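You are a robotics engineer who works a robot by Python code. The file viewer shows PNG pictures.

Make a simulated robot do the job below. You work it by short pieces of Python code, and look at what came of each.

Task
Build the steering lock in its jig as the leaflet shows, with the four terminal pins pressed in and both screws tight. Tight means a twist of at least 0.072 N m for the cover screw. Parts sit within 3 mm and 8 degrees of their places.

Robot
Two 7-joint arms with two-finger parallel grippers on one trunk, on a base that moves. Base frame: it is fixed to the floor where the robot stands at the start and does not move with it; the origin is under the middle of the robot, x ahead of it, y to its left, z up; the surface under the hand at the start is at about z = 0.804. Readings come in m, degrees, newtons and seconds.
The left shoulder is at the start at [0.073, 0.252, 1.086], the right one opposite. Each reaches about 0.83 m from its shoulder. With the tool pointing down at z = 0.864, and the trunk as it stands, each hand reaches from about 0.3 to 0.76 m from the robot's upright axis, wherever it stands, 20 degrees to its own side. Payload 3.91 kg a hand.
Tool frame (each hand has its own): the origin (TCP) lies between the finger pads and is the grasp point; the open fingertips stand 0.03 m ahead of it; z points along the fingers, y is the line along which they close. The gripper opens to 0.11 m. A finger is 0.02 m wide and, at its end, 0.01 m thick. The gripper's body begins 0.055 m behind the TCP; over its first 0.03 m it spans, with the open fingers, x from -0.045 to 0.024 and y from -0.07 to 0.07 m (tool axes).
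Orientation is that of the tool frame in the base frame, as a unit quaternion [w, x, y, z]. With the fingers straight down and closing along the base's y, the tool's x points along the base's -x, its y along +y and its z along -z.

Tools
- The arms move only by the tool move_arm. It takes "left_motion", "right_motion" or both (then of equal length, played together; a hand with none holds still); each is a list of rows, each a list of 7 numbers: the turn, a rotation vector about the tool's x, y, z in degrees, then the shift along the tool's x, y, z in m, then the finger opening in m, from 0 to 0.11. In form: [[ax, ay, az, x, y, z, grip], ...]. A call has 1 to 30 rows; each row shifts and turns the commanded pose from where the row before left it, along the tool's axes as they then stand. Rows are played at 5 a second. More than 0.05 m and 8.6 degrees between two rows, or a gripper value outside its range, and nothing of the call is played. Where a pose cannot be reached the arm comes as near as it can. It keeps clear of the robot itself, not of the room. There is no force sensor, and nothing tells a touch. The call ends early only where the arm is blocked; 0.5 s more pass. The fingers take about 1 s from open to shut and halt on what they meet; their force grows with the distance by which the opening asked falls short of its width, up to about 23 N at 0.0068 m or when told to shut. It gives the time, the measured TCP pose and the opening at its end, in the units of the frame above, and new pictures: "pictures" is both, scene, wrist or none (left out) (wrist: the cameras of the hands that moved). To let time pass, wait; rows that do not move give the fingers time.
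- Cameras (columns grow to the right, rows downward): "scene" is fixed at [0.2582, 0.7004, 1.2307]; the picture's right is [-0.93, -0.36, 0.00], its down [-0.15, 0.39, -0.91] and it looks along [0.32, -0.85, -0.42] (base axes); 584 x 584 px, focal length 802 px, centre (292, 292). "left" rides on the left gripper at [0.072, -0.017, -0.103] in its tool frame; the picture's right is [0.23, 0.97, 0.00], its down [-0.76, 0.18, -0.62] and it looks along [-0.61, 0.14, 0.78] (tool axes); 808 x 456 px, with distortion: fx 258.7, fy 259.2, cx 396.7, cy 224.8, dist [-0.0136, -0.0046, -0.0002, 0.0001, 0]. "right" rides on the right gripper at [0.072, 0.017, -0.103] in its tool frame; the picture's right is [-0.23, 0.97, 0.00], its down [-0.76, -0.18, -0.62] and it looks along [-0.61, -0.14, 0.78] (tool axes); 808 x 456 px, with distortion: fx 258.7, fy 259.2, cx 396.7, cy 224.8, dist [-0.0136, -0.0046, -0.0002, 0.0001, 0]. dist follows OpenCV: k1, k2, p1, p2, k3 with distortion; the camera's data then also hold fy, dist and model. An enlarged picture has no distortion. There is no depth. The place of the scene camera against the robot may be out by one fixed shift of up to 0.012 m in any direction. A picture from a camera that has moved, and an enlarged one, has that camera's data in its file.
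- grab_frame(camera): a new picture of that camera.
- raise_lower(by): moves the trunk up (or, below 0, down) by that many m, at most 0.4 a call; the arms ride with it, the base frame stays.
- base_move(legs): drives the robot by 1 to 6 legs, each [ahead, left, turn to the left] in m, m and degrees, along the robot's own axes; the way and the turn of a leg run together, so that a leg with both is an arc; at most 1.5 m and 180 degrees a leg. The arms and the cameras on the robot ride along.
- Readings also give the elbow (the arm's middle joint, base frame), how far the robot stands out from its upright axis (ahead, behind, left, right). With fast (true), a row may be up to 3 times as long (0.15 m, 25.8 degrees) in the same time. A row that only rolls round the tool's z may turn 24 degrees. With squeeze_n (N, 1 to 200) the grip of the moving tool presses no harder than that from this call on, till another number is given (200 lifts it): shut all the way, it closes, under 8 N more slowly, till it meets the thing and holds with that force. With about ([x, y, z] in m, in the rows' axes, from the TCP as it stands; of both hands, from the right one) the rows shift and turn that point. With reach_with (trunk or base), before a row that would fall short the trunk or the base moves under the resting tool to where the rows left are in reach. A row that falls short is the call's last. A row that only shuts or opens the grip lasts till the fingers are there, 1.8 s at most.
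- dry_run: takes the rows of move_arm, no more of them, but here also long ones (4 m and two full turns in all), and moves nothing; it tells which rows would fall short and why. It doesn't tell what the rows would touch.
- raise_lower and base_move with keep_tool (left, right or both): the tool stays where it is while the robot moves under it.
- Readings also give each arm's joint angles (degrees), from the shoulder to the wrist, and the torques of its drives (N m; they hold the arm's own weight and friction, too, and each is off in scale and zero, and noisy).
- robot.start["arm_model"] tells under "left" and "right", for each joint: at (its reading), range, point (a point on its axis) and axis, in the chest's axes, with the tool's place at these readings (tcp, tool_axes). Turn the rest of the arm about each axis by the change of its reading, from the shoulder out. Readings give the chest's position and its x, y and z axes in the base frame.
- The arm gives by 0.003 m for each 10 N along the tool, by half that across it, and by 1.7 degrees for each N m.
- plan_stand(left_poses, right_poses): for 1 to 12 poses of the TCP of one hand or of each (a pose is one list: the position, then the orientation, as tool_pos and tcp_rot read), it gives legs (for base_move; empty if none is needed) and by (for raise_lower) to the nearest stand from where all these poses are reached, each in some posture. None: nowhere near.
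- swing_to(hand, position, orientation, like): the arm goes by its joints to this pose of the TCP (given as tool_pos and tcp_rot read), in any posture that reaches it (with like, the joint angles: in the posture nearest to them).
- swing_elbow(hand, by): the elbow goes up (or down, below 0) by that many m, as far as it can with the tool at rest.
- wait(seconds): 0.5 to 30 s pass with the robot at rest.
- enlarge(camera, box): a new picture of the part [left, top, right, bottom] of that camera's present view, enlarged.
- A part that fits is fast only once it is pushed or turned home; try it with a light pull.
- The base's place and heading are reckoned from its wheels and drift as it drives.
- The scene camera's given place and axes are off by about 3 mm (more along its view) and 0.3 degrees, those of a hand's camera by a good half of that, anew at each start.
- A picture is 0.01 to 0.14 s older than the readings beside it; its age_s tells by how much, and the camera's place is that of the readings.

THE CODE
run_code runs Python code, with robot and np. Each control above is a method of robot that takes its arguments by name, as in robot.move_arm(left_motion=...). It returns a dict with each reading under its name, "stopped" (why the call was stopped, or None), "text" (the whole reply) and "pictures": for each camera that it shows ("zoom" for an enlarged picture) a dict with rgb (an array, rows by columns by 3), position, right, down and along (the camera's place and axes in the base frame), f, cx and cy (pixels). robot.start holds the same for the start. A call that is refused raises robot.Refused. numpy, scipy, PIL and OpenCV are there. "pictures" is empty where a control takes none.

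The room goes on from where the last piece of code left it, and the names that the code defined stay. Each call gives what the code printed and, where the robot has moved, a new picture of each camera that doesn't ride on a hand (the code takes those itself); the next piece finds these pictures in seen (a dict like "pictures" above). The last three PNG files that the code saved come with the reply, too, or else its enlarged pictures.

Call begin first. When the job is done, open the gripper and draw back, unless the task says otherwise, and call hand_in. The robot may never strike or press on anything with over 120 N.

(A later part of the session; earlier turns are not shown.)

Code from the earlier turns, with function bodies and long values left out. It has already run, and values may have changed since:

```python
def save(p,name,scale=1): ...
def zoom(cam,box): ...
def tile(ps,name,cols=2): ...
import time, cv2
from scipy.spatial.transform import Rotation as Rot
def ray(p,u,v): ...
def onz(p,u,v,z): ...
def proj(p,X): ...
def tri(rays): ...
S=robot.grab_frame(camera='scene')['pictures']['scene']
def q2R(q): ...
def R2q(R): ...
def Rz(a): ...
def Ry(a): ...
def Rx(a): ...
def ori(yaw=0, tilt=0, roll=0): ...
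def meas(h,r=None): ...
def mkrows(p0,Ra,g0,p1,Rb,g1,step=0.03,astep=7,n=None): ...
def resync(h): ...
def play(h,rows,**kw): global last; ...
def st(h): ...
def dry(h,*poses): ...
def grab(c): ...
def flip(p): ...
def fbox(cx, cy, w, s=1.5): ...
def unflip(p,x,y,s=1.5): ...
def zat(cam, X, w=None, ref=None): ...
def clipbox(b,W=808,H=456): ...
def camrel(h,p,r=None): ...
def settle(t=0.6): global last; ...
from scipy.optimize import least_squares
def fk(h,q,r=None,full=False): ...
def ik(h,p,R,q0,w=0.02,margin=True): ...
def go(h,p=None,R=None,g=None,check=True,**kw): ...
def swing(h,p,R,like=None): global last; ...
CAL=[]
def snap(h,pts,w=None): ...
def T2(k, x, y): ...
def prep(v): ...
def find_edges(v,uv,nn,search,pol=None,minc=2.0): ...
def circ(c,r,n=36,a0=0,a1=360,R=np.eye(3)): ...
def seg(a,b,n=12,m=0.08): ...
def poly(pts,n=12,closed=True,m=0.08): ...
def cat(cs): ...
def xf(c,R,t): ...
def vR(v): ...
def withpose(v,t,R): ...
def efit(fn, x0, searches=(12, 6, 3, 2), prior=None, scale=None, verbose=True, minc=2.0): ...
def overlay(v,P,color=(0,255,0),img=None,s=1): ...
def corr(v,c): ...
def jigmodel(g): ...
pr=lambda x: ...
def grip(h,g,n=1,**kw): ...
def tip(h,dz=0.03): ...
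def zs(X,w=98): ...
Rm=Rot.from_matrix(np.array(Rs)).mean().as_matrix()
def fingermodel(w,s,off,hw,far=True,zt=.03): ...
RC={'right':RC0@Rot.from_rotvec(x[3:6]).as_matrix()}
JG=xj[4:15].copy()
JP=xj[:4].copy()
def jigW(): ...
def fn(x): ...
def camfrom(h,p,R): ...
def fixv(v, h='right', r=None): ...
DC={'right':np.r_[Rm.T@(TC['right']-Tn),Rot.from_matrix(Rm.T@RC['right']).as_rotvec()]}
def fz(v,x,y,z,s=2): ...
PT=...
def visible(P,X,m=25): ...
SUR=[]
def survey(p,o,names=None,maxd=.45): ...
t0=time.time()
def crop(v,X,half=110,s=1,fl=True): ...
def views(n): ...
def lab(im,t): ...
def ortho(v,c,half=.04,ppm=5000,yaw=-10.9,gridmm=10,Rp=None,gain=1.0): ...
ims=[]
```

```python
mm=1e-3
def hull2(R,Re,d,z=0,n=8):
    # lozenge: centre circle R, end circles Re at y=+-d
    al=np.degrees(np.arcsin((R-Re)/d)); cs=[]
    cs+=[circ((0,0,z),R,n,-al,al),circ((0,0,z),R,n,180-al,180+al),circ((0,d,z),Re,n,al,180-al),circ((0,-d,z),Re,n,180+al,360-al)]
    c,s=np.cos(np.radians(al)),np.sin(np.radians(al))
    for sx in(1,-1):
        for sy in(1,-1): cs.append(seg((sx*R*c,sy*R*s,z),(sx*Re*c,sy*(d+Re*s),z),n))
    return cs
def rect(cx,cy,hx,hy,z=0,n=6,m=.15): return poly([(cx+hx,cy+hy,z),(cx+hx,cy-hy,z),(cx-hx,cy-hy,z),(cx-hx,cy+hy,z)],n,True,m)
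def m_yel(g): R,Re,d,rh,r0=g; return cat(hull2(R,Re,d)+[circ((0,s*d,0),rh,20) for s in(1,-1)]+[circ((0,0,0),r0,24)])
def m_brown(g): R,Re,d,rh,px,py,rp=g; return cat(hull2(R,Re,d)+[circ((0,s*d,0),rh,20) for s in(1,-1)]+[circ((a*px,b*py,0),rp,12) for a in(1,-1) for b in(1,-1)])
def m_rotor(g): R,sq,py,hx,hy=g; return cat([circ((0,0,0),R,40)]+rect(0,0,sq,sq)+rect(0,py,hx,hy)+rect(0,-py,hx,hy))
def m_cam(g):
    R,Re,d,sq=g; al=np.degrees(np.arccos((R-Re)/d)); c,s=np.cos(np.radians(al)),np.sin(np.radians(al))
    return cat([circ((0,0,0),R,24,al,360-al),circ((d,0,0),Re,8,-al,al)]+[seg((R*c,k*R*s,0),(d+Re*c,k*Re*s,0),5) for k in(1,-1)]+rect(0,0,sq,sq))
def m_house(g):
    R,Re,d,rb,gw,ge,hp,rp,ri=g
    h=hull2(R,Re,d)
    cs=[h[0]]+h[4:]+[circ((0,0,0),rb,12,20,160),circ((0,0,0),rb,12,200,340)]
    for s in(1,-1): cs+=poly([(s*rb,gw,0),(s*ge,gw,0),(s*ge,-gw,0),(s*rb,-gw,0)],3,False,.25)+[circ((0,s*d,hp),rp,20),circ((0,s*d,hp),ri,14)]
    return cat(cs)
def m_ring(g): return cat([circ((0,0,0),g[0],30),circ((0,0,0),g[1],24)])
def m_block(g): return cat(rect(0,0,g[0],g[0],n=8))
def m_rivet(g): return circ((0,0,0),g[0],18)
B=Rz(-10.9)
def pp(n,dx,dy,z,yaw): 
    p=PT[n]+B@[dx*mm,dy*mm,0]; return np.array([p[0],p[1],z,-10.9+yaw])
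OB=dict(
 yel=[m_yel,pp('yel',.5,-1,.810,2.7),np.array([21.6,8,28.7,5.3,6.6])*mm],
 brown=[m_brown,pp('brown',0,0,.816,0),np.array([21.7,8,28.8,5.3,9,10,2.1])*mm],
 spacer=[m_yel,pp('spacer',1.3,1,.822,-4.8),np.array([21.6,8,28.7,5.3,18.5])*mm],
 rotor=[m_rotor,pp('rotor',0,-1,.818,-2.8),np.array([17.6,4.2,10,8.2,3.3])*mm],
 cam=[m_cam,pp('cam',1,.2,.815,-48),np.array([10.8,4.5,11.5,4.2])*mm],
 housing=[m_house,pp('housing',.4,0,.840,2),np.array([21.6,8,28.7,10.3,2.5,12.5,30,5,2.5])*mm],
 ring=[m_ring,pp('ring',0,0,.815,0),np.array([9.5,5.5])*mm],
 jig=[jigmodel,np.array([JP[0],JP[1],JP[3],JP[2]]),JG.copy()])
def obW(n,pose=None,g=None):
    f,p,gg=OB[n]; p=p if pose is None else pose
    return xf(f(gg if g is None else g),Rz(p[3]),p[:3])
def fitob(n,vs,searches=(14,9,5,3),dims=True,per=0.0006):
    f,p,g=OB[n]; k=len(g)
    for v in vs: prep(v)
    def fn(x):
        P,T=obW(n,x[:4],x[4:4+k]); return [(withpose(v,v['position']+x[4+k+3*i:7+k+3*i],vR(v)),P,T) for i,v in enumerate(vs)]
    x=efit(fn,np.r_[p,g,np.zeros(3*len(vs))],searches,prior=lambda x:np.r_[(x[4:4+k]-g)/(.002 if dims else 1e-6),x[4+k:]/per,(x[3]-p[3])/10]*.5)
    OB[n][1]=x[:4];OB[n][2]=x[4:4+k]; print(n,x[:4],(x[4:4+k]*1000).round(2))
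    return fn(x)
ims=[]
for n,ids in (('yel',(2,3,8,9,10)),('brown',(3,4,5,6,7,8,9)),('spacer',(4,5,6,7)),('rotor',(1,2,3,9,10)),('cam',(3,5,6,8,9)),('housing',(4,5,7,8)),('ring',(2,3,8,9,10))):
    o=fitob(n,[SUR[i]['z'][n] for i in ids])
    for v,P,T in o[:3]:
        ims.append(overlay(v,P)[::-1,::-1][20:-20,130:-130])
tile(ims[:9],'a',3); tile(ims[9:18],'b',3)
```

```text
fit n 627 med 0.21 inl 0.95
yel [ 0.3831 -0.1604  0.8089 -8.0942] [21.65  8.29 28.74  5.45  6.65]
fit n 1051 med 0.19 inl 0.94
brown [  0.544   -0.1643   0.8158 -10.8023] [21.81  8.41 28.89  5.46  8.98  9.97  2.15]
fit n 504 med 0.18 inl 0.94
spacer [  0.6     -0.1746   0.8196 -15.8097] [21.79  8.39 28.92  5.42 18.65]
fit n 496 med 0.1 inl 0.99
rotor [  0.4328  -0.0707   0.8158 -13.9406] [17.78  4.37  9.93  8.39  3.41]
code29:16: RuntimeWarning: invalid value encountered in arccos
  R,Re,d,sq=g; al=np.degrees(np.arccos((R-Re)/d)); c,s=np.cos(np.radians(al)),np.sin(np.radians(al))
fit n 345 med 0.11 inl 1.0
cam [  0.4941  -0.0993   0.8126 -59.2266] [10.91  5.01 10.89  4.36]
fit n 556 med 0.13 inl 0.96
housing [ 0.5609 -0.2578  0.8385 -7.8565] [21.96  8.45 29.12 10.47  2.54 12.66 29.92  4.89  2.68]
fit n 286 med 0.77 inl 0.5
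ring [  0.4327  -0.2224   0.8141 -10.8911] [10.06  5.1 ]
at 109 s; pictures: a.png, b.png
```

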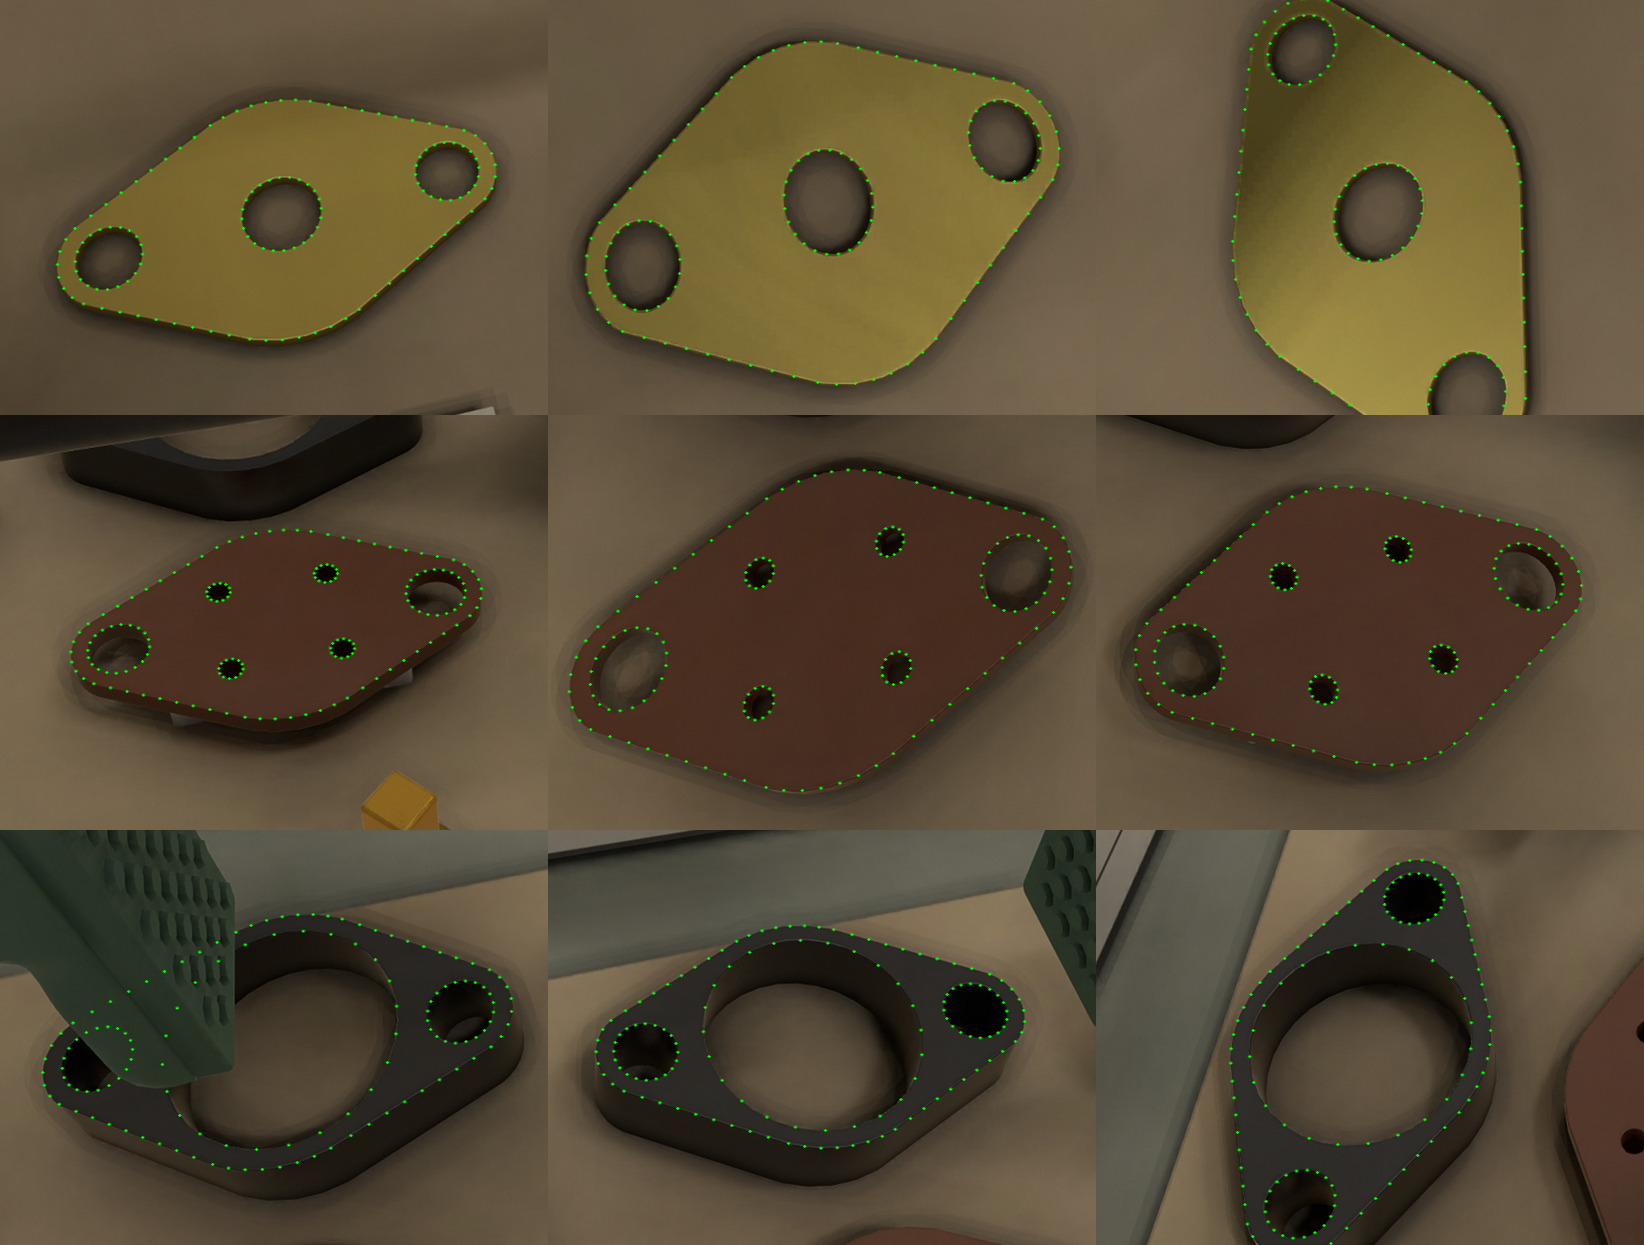

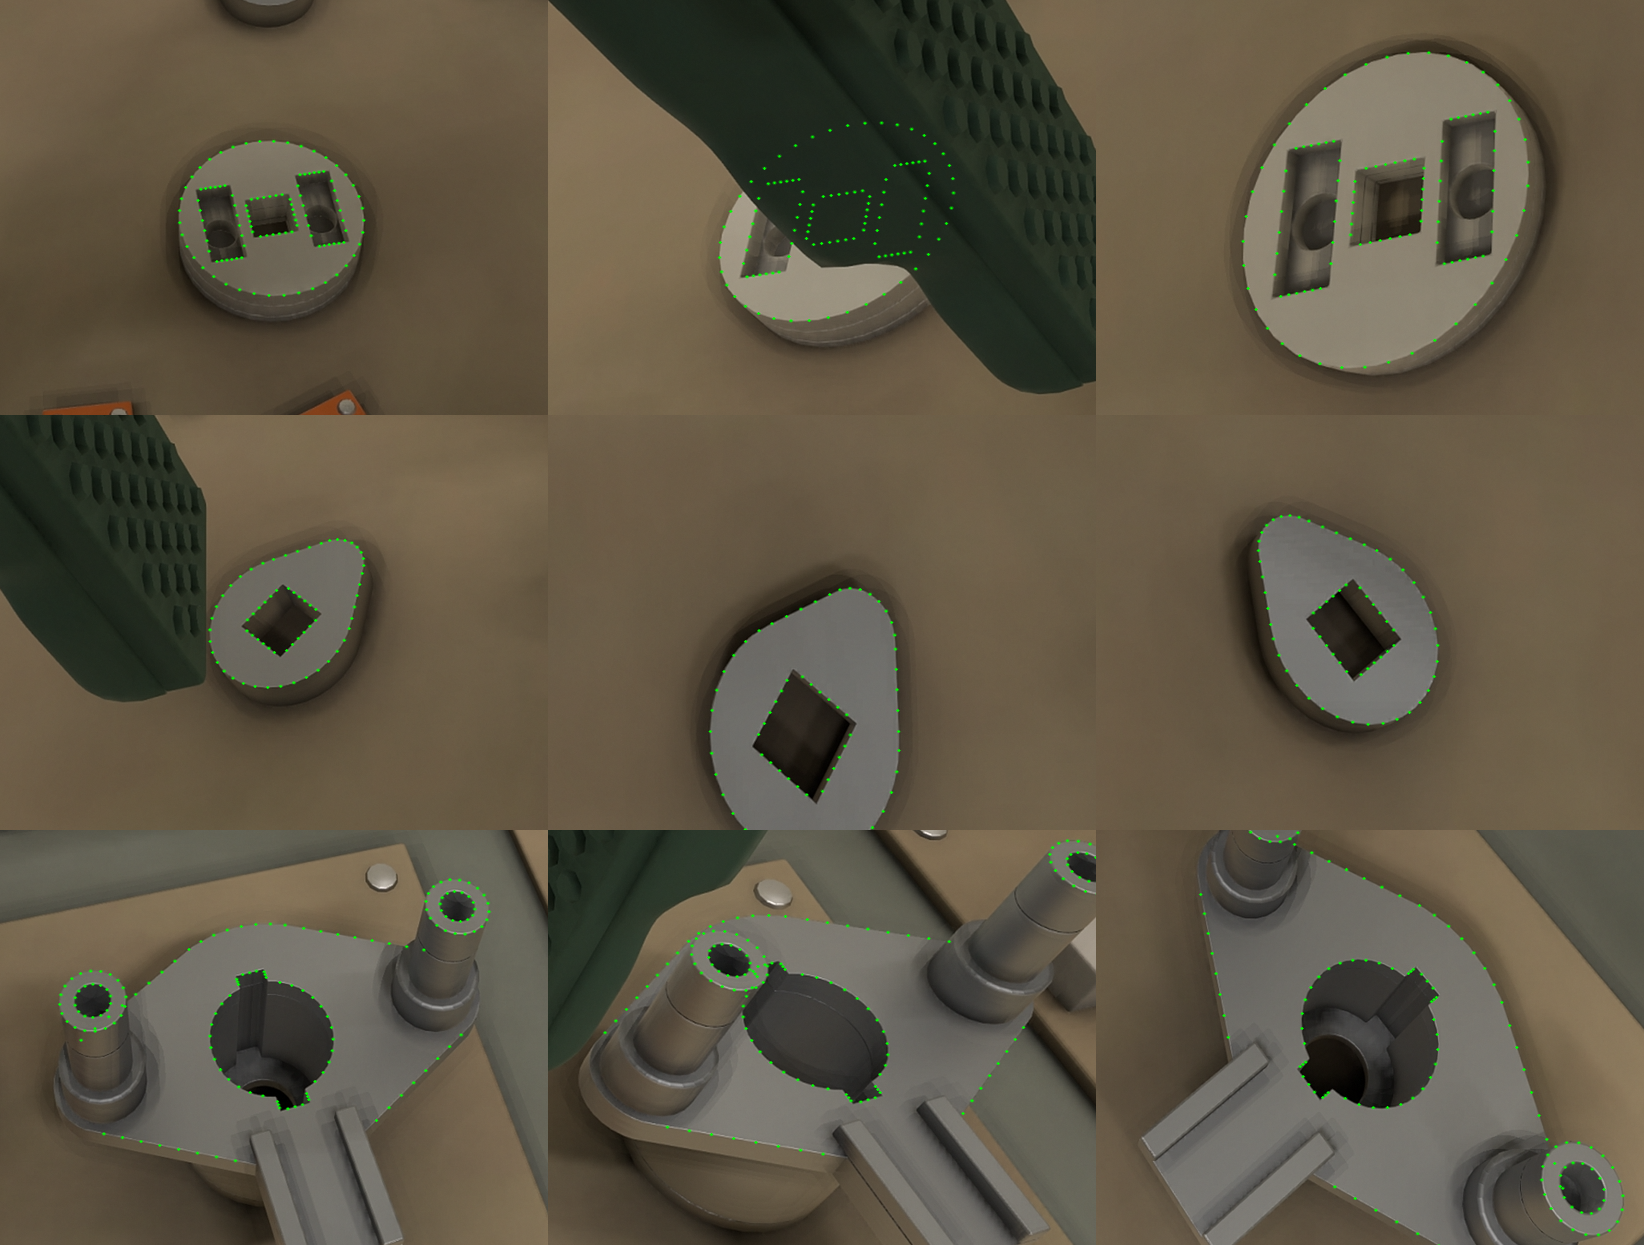

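```python
go('right',[.40,-.30,1.10],ori(-11,0),v=False); settle()
SZ={n:zs(PT[n],98) for n in ('housing','spacer','brown','cover','cam','cyl','sp1','ring','rotor','yel','bolt','br1','pin1','pin3','sc1','r0','r1','r2')}
SZ['jig']=zs(PT['jig'],135)
ims=[]
for n in ('pin1','pin2','pin3','pin4','sc1','sc2'):
    for i,v in views(n)[:2]: ims.append(lab(ortho(v,PT[n],.02,8000,gridmm=5,gain=1.3),(n,i)))
for n in ('r0','r1','r2','r3'):
    for i,v in views(n)[:3]: ims.append(lab(ortho(v,PT[n],.02,8000,gridmm=5,gain=1.3),(n,i)))
tile(ims,'a',6)
```

```text
at 113 s; pictures: scene, a.png
```

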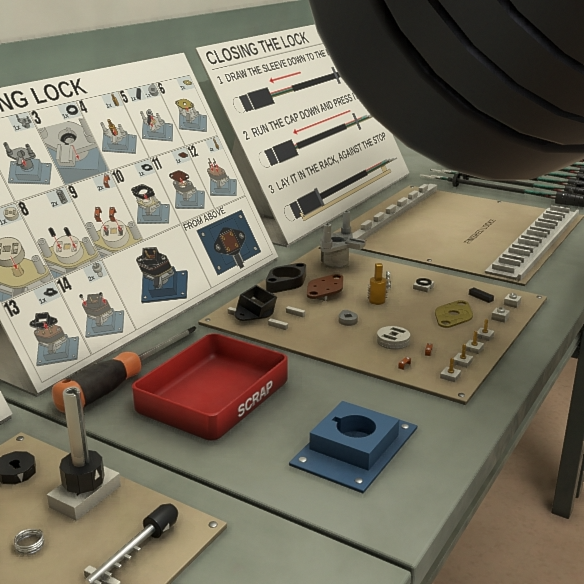

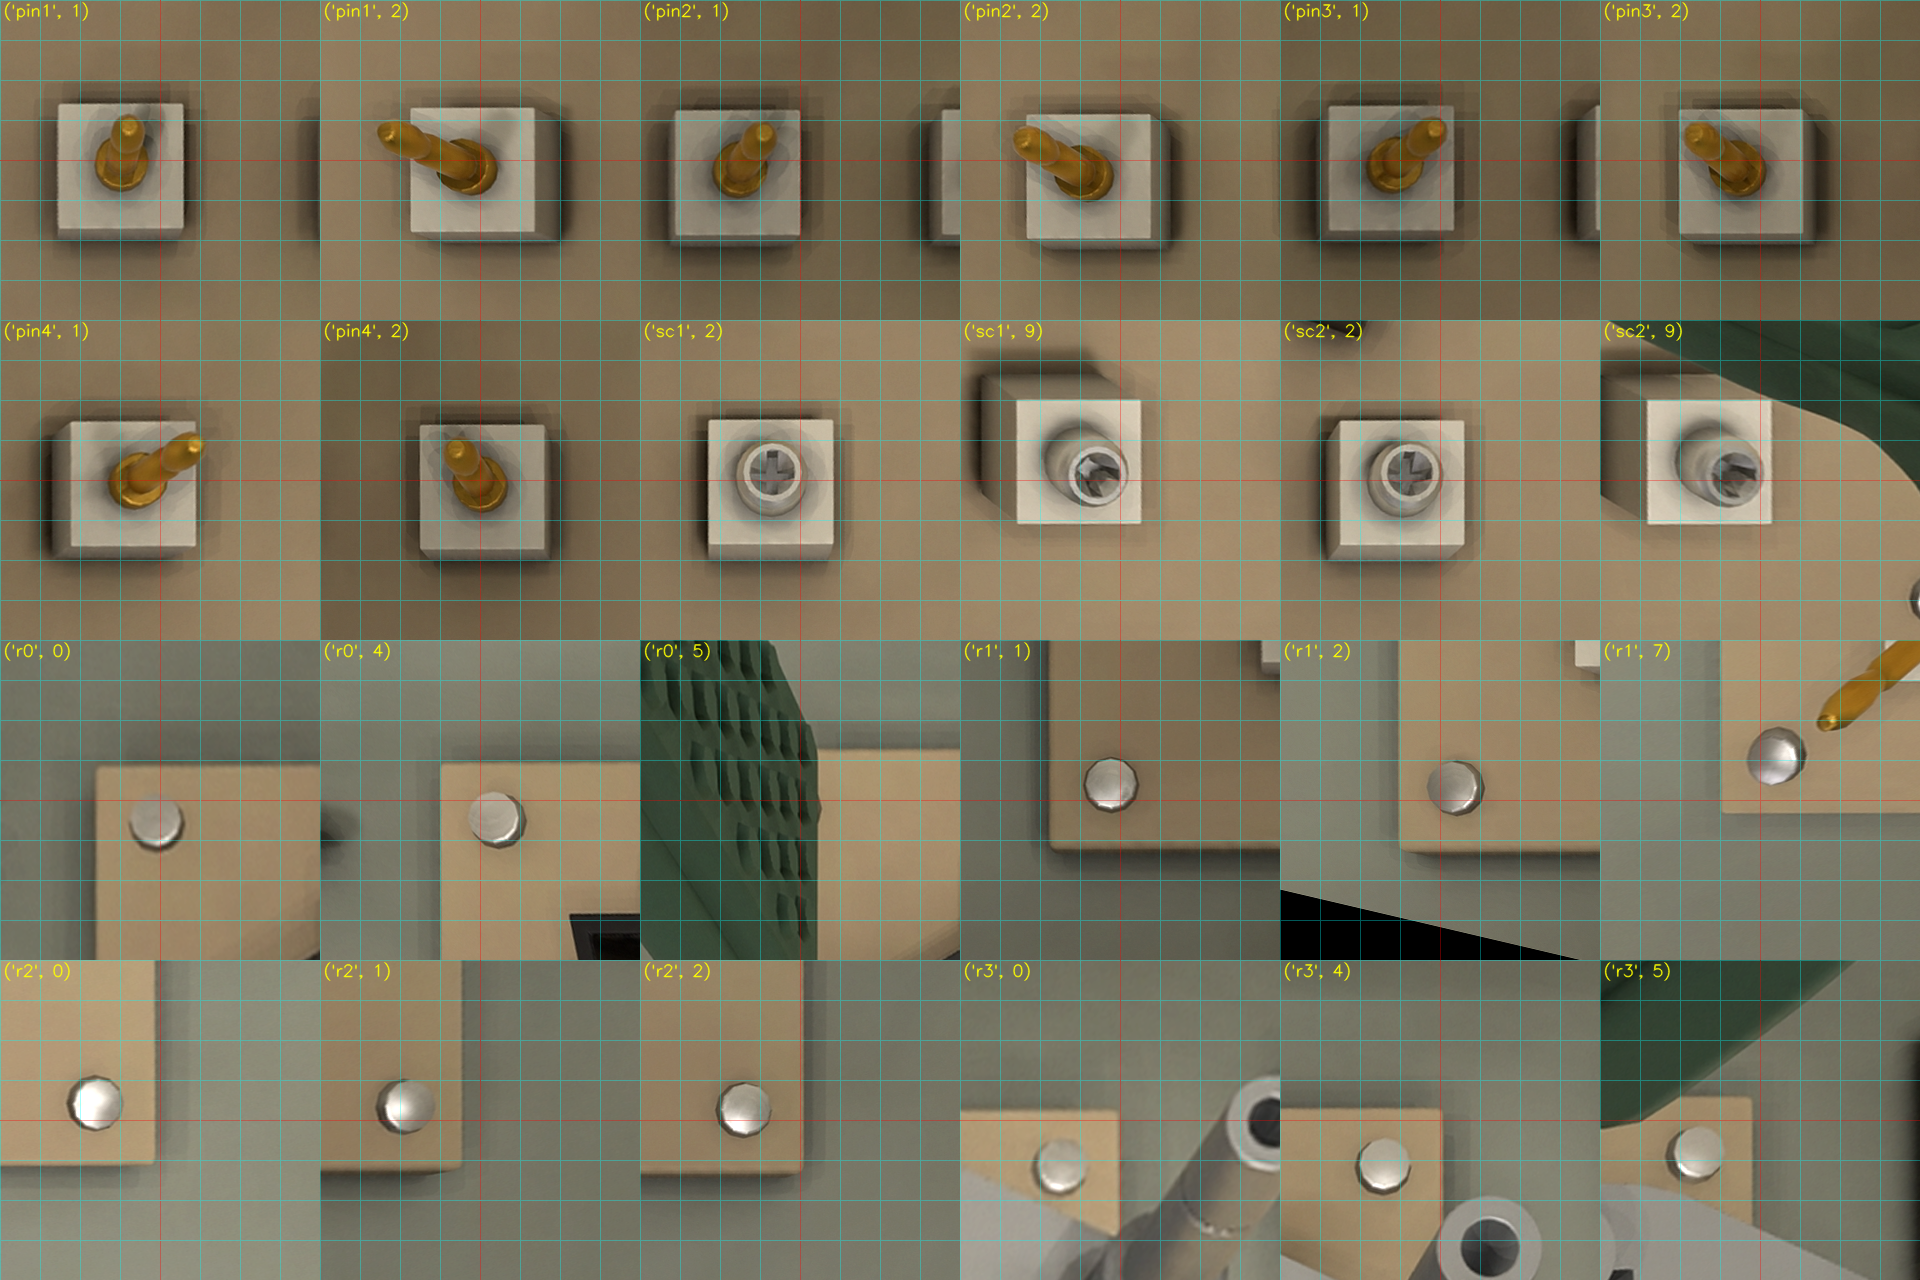

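```python
for n,dx,dy,z in (('pin1',-1,4.5,.8125),('pin2',-1.5,7,.8125),('pin3',-1,5.5,.8125),('pin4',-.7,1.5,.8125),('sc1',0,3.6,.8155),('sc2',0,4.8,.8155)):
    OB[n]=[m_block,pp(n,dx,dy,z,0),np.array([7.9])*mm]
for n,dx,dy in (('r0',-2.7,0),('r1',2,1),('r2',1.7,8),('r3',-5.5,7.3)):
    OB[n]=[m_rivet,pp(n,dx,dy,.8075,0),np.array([3.25])*mm]
USE=dict(yel=(2,3,8,9,10),brown=(3,4,5,6,7,8,9),spacer=(4,5,6,7),rotor=(1,3,9,10),cam=(3,5,6,8,9),housing=(4,5,7,8),pin1=(1,2,10),pin2=(1,2,10),pin3=(1,2,8,9,10),pin4=(1,2,8,9,10),sc1=(2,9,10),sc2=(2,9),r0=(0,4),r1=(1,2,10,11),r2=(0,1,2),r3=(0,4,5,7),jig=(1,11))
ims=[]
for n in ('pin1','pin2','pin3','pin4','sc1','sc2','r0','r1','r2','r3','jig'):
    o=fitob(n,[SUR[i]['z'][n] for i in USE[n]],dims=False,per=.001)
    for (v,P,T),i in zip(o,USE[n]): ims.append(lab(crop(dict(v,rgb=overlay(v,P)),OB[n][1][:3],110),(n,i)))
tile(ims,'a',8)
```

```text
fit n 104 med 0.1 inl 1.0
pin1 [  0.36    -0.0179   0.8121 -10.7434] [7.9]
fit n 104 med 0.07 inl 1.0
pin2 [  0.3538  -0.0511   0.8122 -10.7419] [7.9]
fit n 153 med 0.1 inl 0.95
pin3 [  0.3479  -0.0833   0.8117 -10.7734] [7.9]
fit n 162 med 0.08 inl 0.98
pin4 [  0.3409  -0.1177   0.8116 -10.7844] [7.9]
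fit n 107 med 0.13 inl 1.0
sc1 [  0.331   -0.1696   0.8148 -10.7799] [7.9]
fit n 72 med 0.05 inl 1.0
sc2 [  0.3226  -0.214    0.8142 -10.7876] [7.9]
fit n 44 med 0.19 inl 1.0
r0 [ 0.6472 -0.0444  0.8048 -4.8275] [3.25]
fit n 86 med 0.87 inl 0.43
r1 [  0.3439   0.0131   0.8053 -27.6731] [3.25]
fit n 65 med 0.17 inl 0.89
r2 [      0.2946      -0.246        0.8053 -953654.5878] [3.25]
fit n 86 med 0.19 inl 0.99
r3 [      0.5979      -0.3033       0.8061 9580672.9795] [3.25]
fit n 285 med 0.09 inl 0.98
jig [  0.4172   0.1233   0.8235 -10.7375] [ 29.64  29.62  17.3    3.51  22.81  26.75  45.54 -16.8    3.07  27.64  26.69]
at 113 s; pictures: a.png
```

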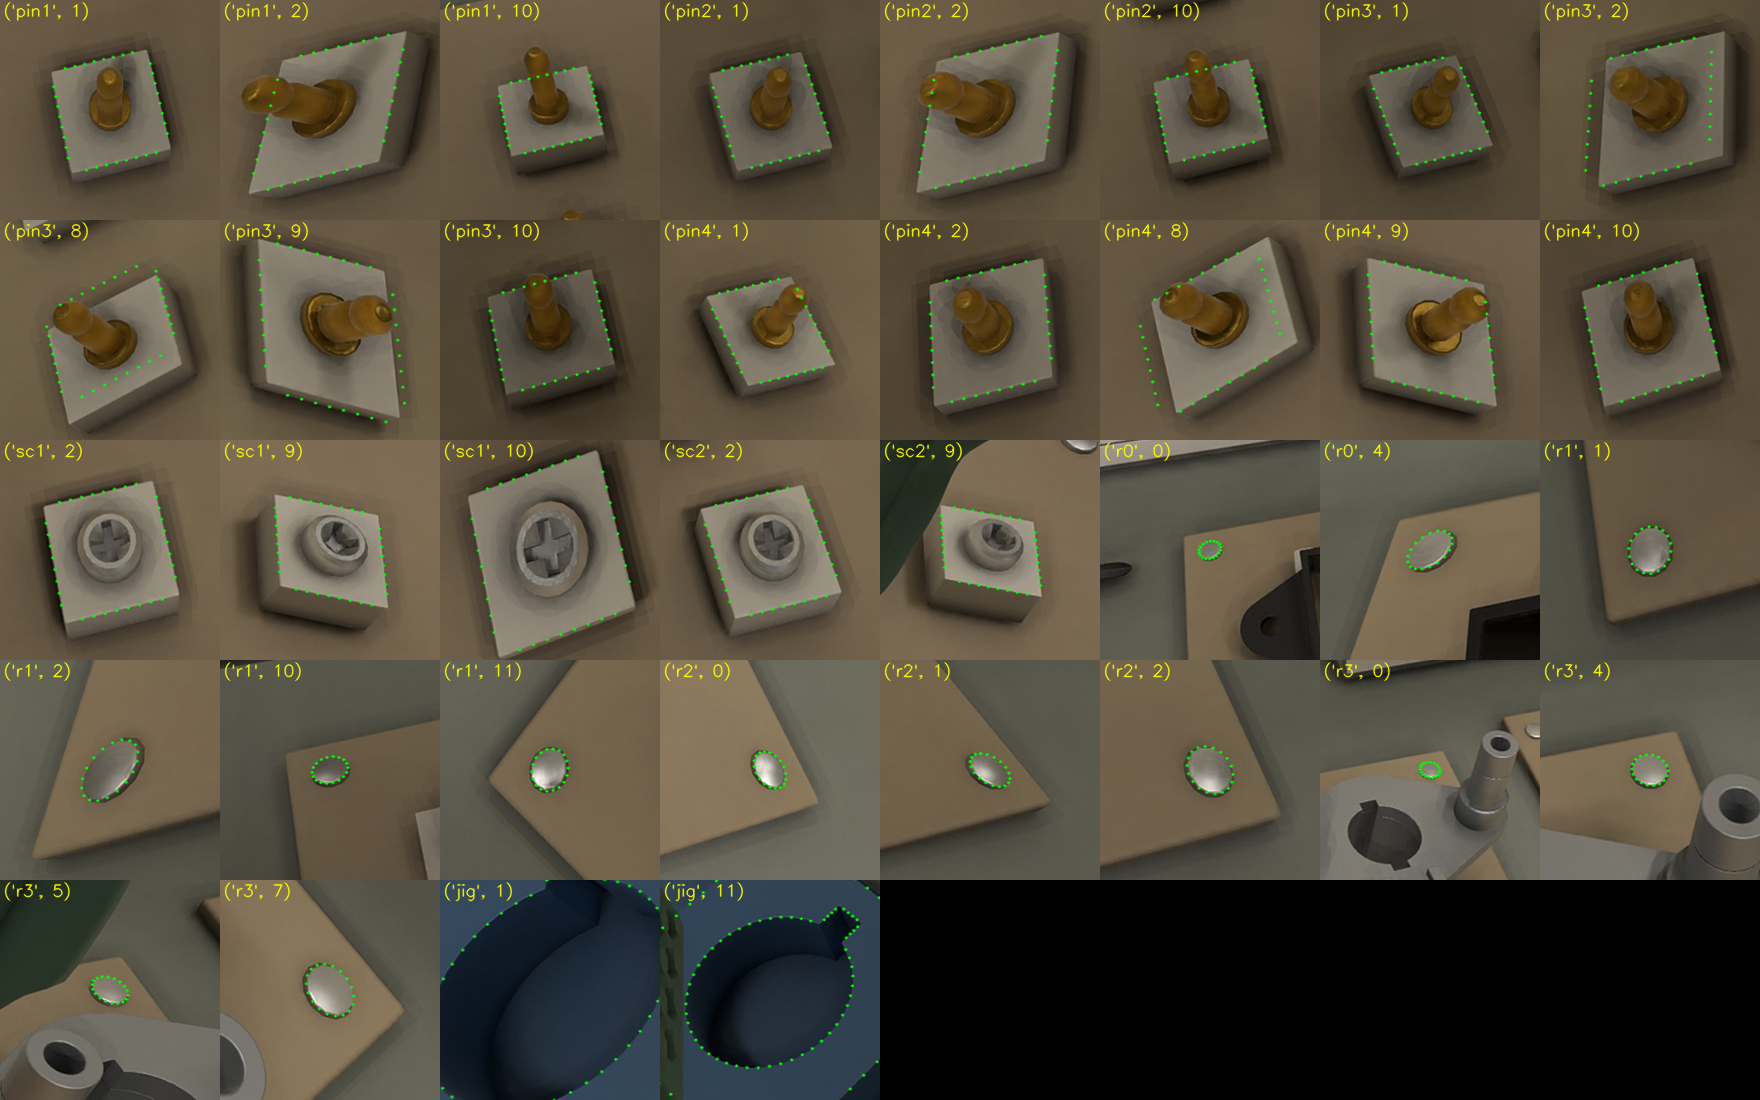

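```python
for n in('r0','r1','r2','r3'): OB[n][1][3]=0; OB[n][2][0]=.0034
names=list(USE)
VW=[(('S',i),n,SUR[i]['z'][n]) for n in names for i in USE[n]]+[(('C',i),'jig',fixv(d['z'][0],'right',d['r'])) for i,d in enumerate(CAL)]
keys=sorted({k for k,_,_ in VW}); 
def bundle(VW,keys,names,C0,searches,sig):
    idx={};k=0;x0=[]
    for n in names: m=4+len(OB[n][2]); idx[n]=slice(k,k+m); k+=m; x0+=[*OB[n][1],*OB[n][2]]
    k0=k
    for key in keys: idx[key]=slice(k,k+6); k+=6; x0+=list(C0.get(key,np.zeros(6)))
    x0=np.array(x0); cache={}
    def model(n,xx):
        t=(n,xx.tobytes())
        if t not in cache:
            if len(cache)>3000: cache.clear()
            cache[t]=obW(n,xx[:4],xx[4:])
        return cache[t]
    for _,_,v in VW: prep(v)
    def fn(x): return [(corr(v,x[idx[key]]),*model(n,x[idx[n]])) for key,n,v in VW]
    ps=np.concatenate([np.r_[.01,.01,.01,3,[.001]*len(OB[n][2])] for n in names]+[sig(key) for key in keys]); pm=x0.copy(); pm[k0:]=0
    x=efit(fn,x0,searches,prior=lambda x:(x-pm)/ps*.8)
    for n in names: OB[n][1]=x[idx[n]][:4]; OB[n][2]=x[idx[n]][4:]
    return {key:x[idx[key]] for key in keys},fn(x)
t0=time.time()
CC,o=bundle(VW,keys,names,{},(12,6,3,2),lambda k:np.r_[[.0005]*3,[.001]*3]); print(time.time()-t0)
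for n in names: print(n,OB[n][1],(OB[n][2]*1000).round(2))
for k in keys: print(k,(CC[k]*np.r_[[1000]*3,[57.3]*3]).round(2))
```

```text
fit n 6579 med 0.14 inl 0.97
66.52986359596252
yel [ 0.3835 -0.1595  0.8074 -8.1906] [21.8   8.36 28.94  5.48  6.69]
brown [  0.544   -0.1639   0.8155 -10.8463] [21.86  8.42 28.97  5.48  9.   10.    2.15]
spacer [  0.6     -0.1746   0.8194 -15.8196] [21.84  8.4  28.99  5.44 18.69]
rotor [  0.4334  -0.0696   0.8145 -14.0266] [17.89  4.4  10.    8.44  3.43]
cam [  0.4942  -0.0985   0.8122 -59.2534] [10.93  5.01 10.9   4.37]
housing [ 0.5602 -0.2577  0.8395 -7.8939] [21.88  8.43 29.03 10.43  2.53 12.62 29.85  4.88  2.67]
pin1 [  0.3606  -0.0169   0.8104 -10.8018] [7.96]
pin2 [  0.3542  -0.0502   0.8105 -10.7739] [7.95]
pin3 [  0.3478  -0.0836   0.8104 -10.8653] [7.94]
pin4 [  0.3414  -0.1169   0.8104 -10.8583] [7.94]
sc1 [  0.3314  -0.1689   0.8137 -10.872 ] [7.93]
sc2 [  0.323   -0.213    0.8136 -10.8543] [7.92]
r0 [ 0.6473 -0.0444  0.8056 -0.0005] [3.12]
r1 [ 0.3441  0.0137  0.8054 -0.0001] [3.07]
r2 [ 0.2945 -0.2451  0.8057 -0.0004] [3.06]
r3 [ 0.5978 -0.3036  0.8056 -0.0001] [3.1]
jig [  0.4179   0.1246   0.8216 -10.7892] [ 29.87  29.85  17.43   3.54  22.99  26.97  45.9  -16.97   3.1   27.85  26.88]
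('C', 0) [-0.08 -0.16  0.8   0.01 -0.    0.05]
('C', 1) [ 0.38 -0.13  0.   -0.01  0.05 -0.01]
('C', 2) [ 0.25  0.06 -0.05  0.01  0.01 -0.  ]
('C', 3) [-0.37 -0.13 -0.13 -0.01 -0.    0.15]
('C', 4) [ 0.03  0.17  0.05 -0.    0.02  0.03]
('C', 5) [-0.13 -0.2  -0.16  0.01  0.   -0.01]
('C', 6) [-0.81 -0.41  0.67 -0.01 -0.01  0.01]
('C', 7) [ 0.71  0.09  0.18 -0.    0.01  0.06]
('C', 8) [-0.02 -0.14 -0.03  0.01  0.07 -0.  ]
('C', 9) [-0.18  0.16  0.23 -0.    0.    0.09]
('C', 10) [-0.1  -0.59 -0.37  0.06  0.03  0.  ]
('S', 0) [ 0.01  0.1  -0.18 -0.01 -0.    0.09]
('S', 1) [-0.01 -0.34 -0.48 -0.    0.03  0.05]
('S', 2) [ 0.26 -0.02  0.02  0.07  0.11  0.11]
('S', 3) [ 0.83 -0.52 -0.35  0.09  0.02  0.09]
('S', 4) [-0.28  0.3  -0.79 -0.03  0.03  0.09]
('S', 5) [-0.82 -0.81  0.21  0.03  0.05  0.01]
('S', 6) [ 0.19 -0.02 -0.62  0.04  0.01 -0.02]
('S', 7) [ 0.24  0.   -0.42  0.02  0.02  0.04]
('S', 8) [ 0.11  0.49 -0.21  0.01  0.03  0.09]
('S', 9) [ 0.71 -1.29 -1.14 -0.08  0.01  0.1 ]
('S', 10) [-0.24  0.02  0.42  0.01 -0.08  0.13]
('S', 11) [-0.07 -0.06  0.06 -0.   -0.01  0.09]
at 113 s; pictures: none, as the robot has not moved
```

```python
for v in SZ.values(): prep(v)
sn=[('jig','jig'),('housing','housing'),('spacer','spacer'),('brown','brown'),('cam','cam'),('rotor','rotor'),('yel','yel'),('pin1','pin1'),('pin1','pin2'),('pin3','pin3'),('pin3','pin4'),('sc1','sc1'),('sc1','sc2')]
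W={n:obW(n) for n in OB}
# coarse: point picks by search over image shift
def bestshift(v,P,T,rng=40):
    im=prep(v); gy,gx=np.gradient(im,axis=(0,1))
    uv=proj(v,P); tt=proj(v,P+T*1e-4)-uv; tt/=np.linalg.norm(tt,axis=1)[:,None]; nn=np.stack([tt[:,1],-tt[:,0]],1)
    H,Wd=im.shape[:2]; best=(0,0,0)
    dx,dy=np.meshgrid(np.arange(-rng,rng+1),np.arange(-rng,rng+1)); sc=np.zeros(dx.shape)
    for (u,w),n in zip(uv,nn):
        U=np.clip((u+dx).astype(int),0,Wd-1);V=np.clip((w+dy).astype(int),0,H-1)
        sc+=np.sqrt(np.minimum(np.linalg.norm(gx[V,U]*n[0]+gy[V,U]*n[1],axis=-1),15))
    i=np.unravel_index(sc.argmax(),sc.shape); return np.array([dx[i],dy[i]],float)
obs=[]
for a,n in sn:
    sh=bestshift(SZ[a],*W[n],rng=50); print(n,sh); obs.append((SZ[a],W[n][0].mean(0),proj(SZ[a],W[n][0].mean(0))+sh))
s=least_squares(lambda c:np.r_[np.concatenate([proj(corr(v,c),X)-uv for v,X,uv in obs]),c[:3]/.008,c[3:]/.005],np.zeros(6),loss='cauchy',f_scale=2,x_scale=.001)
print(s.x,s.fun.round(1))
SC=efit(lambda c:[(corr(SZ[a],c),*W[n]) for a,n in sn],s.x,(6,3,2),prior=lambda c:np.r_[c[:3]/.008,c[3:]/.005]*.3); print(SC[:3]*1000,np.degrees(SC[3:]))
tile([overlay(corr(SZ[a],SC),W[n][0]) for a,n in (sn[0],sn[1],sn[5],sn[9])],'a')
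```

```text
jig [  6. -16.]
housing [  5. -25.]
spacer [  3. -24.]
brown [  5. -23.]
cam [  7. -23.]
rotor [ 10. -24.]
yel [ 11. -24.]
pin1 [ 15. -24.]
pin2 [ 13. -23.]
pin3 [ 13. -24.]
pin4 [ 13. -23.]
sc1 [ 14. -23.]
sc2 [ 14. -23.]
[-0.001   0.0041  0.0075 -0.0008  0.0003 -0.0002] [ 0.7 -0.3  0.2  0.4  0.2  0.3  0.  -0.6 -0.5 -0.6 -0.8  0.3  0.4  0.7 -1.9  0.8  0.3 -0.3  0.5  0.6  0.6 -0.4 -0.3 -0.5 -0.2 -0.4 -0.1  0.5  0.9 -0.2  0.1
 -0. ]
fit n 1061 med 0.22 inl 0.93
[0.0397 3.8979 7.7647] [-0.0531 -0.0468  0.0278]
at 113 s; pictures: a.png
```

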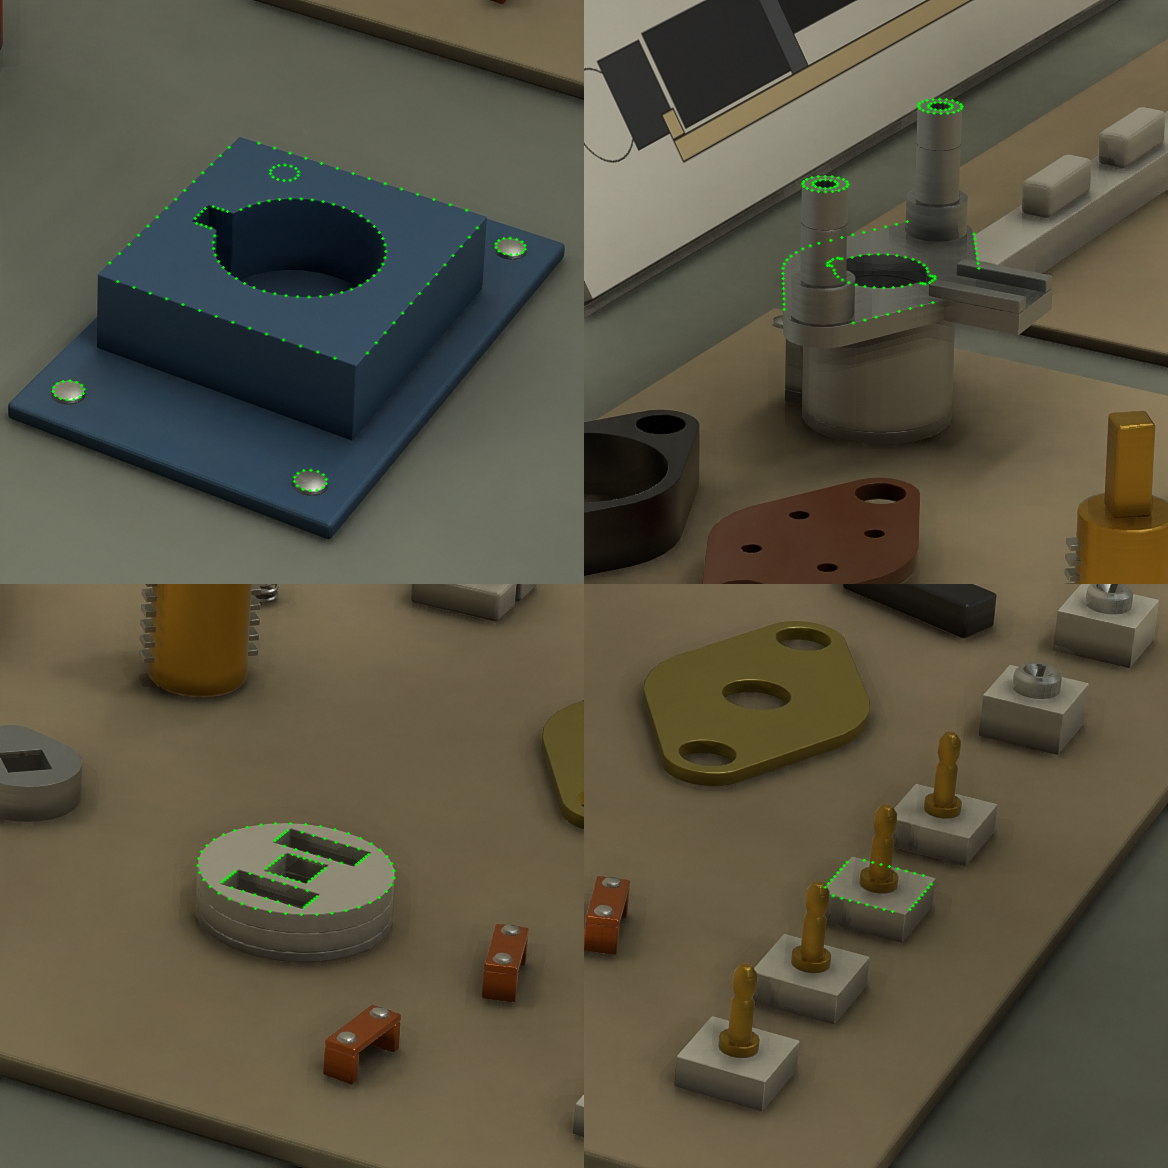

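```python
RC['right']=RC['right']@Rz(0.06); DC['right'][3:]=Rot.from_matrix(Rm.T@RC['right']).as_rotvec()
SV={i:{n:corr(v,CC[('S',i)]) for n,v in d['z'].items()} for i,d in enumerate(SUR)}
SZc={n:corr(v,SC) for n,v in SZ.items()}
Sc=corr(S,SC)
def zs(X,w=98): 
    v=zat('scene',X,w,Sc); return corr(v,SC)
def side(v,c,half=.02,ppm=10000,gridmm=5,gain=1.3,az=None):
    d=np.array(c)-v['position']; d[2]=0; d/=np.linalg.norm(d)
    if az is not None: d=np.array([np.cos(np.radians(az)),np.sin(np.radians(az)),0])
    up=np.array([0,0,1.]); left=np.cross(up,d)
    return ortho(v,c,half,ppm,gridmm=gridmm,Rp=np.stack([up,left,np.cross(up,left)],1),gain=gain)
ims=[]
for n,ids in (('cyl',(3,8,7)),('bolt',(2,3,9)),('br1',(1,2,10)),('br2',(1,2,10)),('ring',(3,8,9))):
    z=dict(cyl=.8545,bolt=.8124,br1=.8114,br2=.8114,ring=.8129)[n]
    for i in ids: ims.append(lab(ortho(SV[i][n],[*PT[n][:2],z],.02,8000,gridmm=5,gain=1.3),(n,i)))
tile(ims,'a',6)
```

```text
at 113 s; pictures: a.png
```

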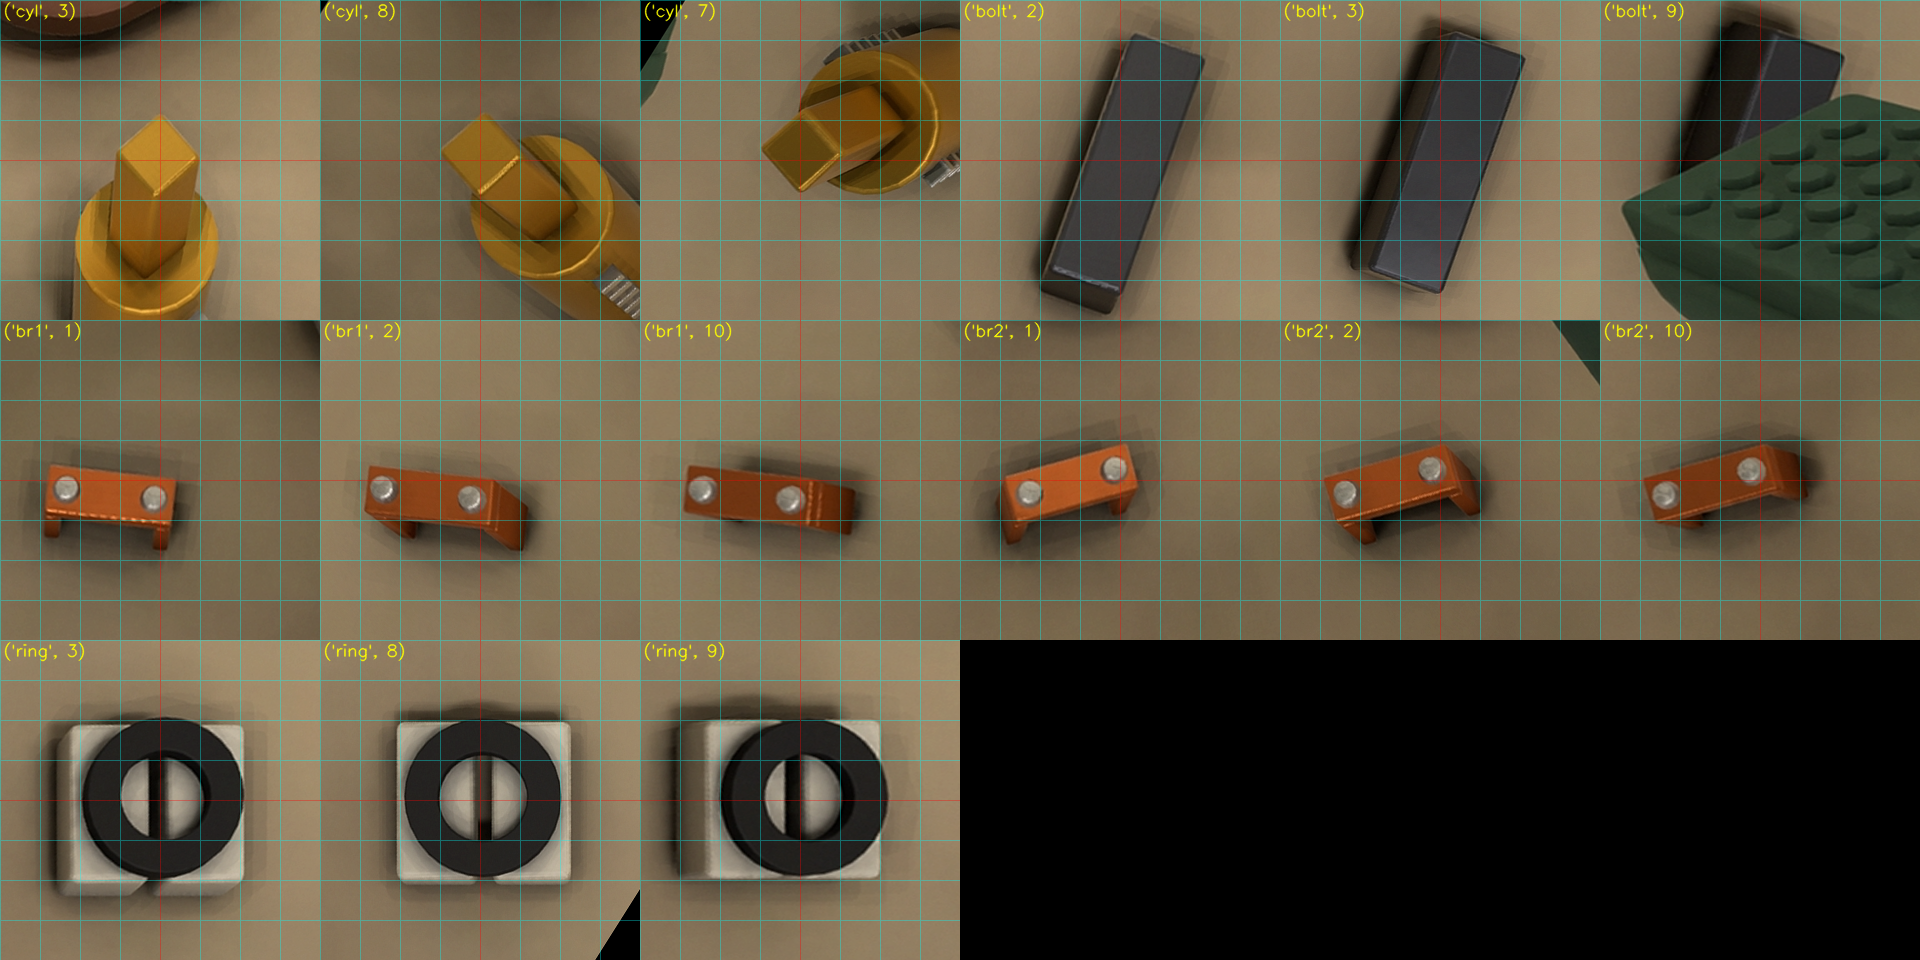

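```python
def m_rect(g): return cat(rect(0,0,g[0],g[1],n=8))
def m_bridge(g): return cat(rect(0,0,g[0],g[1],n=7)+[circ((s*g[2],0,g[4]),g[3],12) for s in(1,-1)])
def m_cyl(g): return cat(rect(0,0,g[0],g[0],n=6,m=.2)+[circ((0,0,g[2]),g[1],36)])
OB['cyl']=[m_cyl,pp('cyl',.8,.1,.8545,43),np.array([3.8,9.8,-20])*mm]
OB['bolt']=[m_rect,pp('bolt',-.3,-.7,.8124,-19.5),np.array([15.4,4.6])*mm]
OB['br1']=[m_bridge,pp('br1',-1.7,6.2,.8114,83.5),np.array([8,2.9,5.5,1.6,.3])*mm]
OB['br2']=[m_bridge,pp('br2',-.2,6,.8114,105),np.array([8,2.9,5.5,1.6,.3])*mm]
OB['ring'][1]=pp('ring',.3,-.6,.8135,0); OB['ring'][2]=np.array([9.8,5.4])*mm
ims=[]
for n,ids,s in (('cyl',(3,5,6,7,8,9,10),'cyl'),('bolt',(2,3),'bolt'),('br1',(1,2,10),'br1'),('br2',(1,2,10),'br1')):
    o=fitob(n,[SV[i][n] for i in ids]+[SZc[s]],(6,4,2),per=.0001)
    for v,P,T in o[:2]+o[-1:]: ims.append(crop(dict(v,rgb=overlay(v,P)),OB[n][1][:3],130))
tile(ims,'a',6)
ZB=.8044
ims=[lab(side(SZc['housing'],[*OB['housing'][1][:2],ZB+.03],.04,7500),'housing z0=+30'),lab(side(SZc['cyl'],[*OB['cyl'][1][:2],ZB+.025],.03,10000),'cyl z0=+25'),lab(side(SZc['ring'],[*OB['ring'][1][:2],ZB+.01],.02,15000),'ring z0=+10'),
 lab(side(SZc['pin1'],[*OB['pin1'][1][:2],ZB+.015],.015,20000),'pin z0=+15'),lab(side(SZc['sc1'],[*OB['sc1'][1][:2],ZB+.010],.015,20000),'screw z0=+10'),lab(side(SZc['sp1'],[*PT['sp2'][:2],ZB+.005],.015,20000),'spring z0=+5')]
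tile(ims,'b',3)
```

```text
fit n 464 med 0.32 inl 0.72
cyl [ 0.477  -0.1619  0.8541 30.4649] [  3.51   9.88 -20.27]
fit n 107 med 0.13 inl 0.9
bolt [  0.3611  -0.2174   0.8119 -30.5504] [15.66  5.06]
fit n 225 med 0.18 inl 0.93
br1 [ 0.409  -0.0215  0.8117 72.6806] [7.9  2.9  5.49 1.37 0.71]
fit n 225 med 0.16 inl 0.91
br2 [ 0.392  -0.0592  0.8117 94.8652] [7.88 2.9  5.5  1.37 0.71]
at 113 s; pictures: a.png, b.png
```

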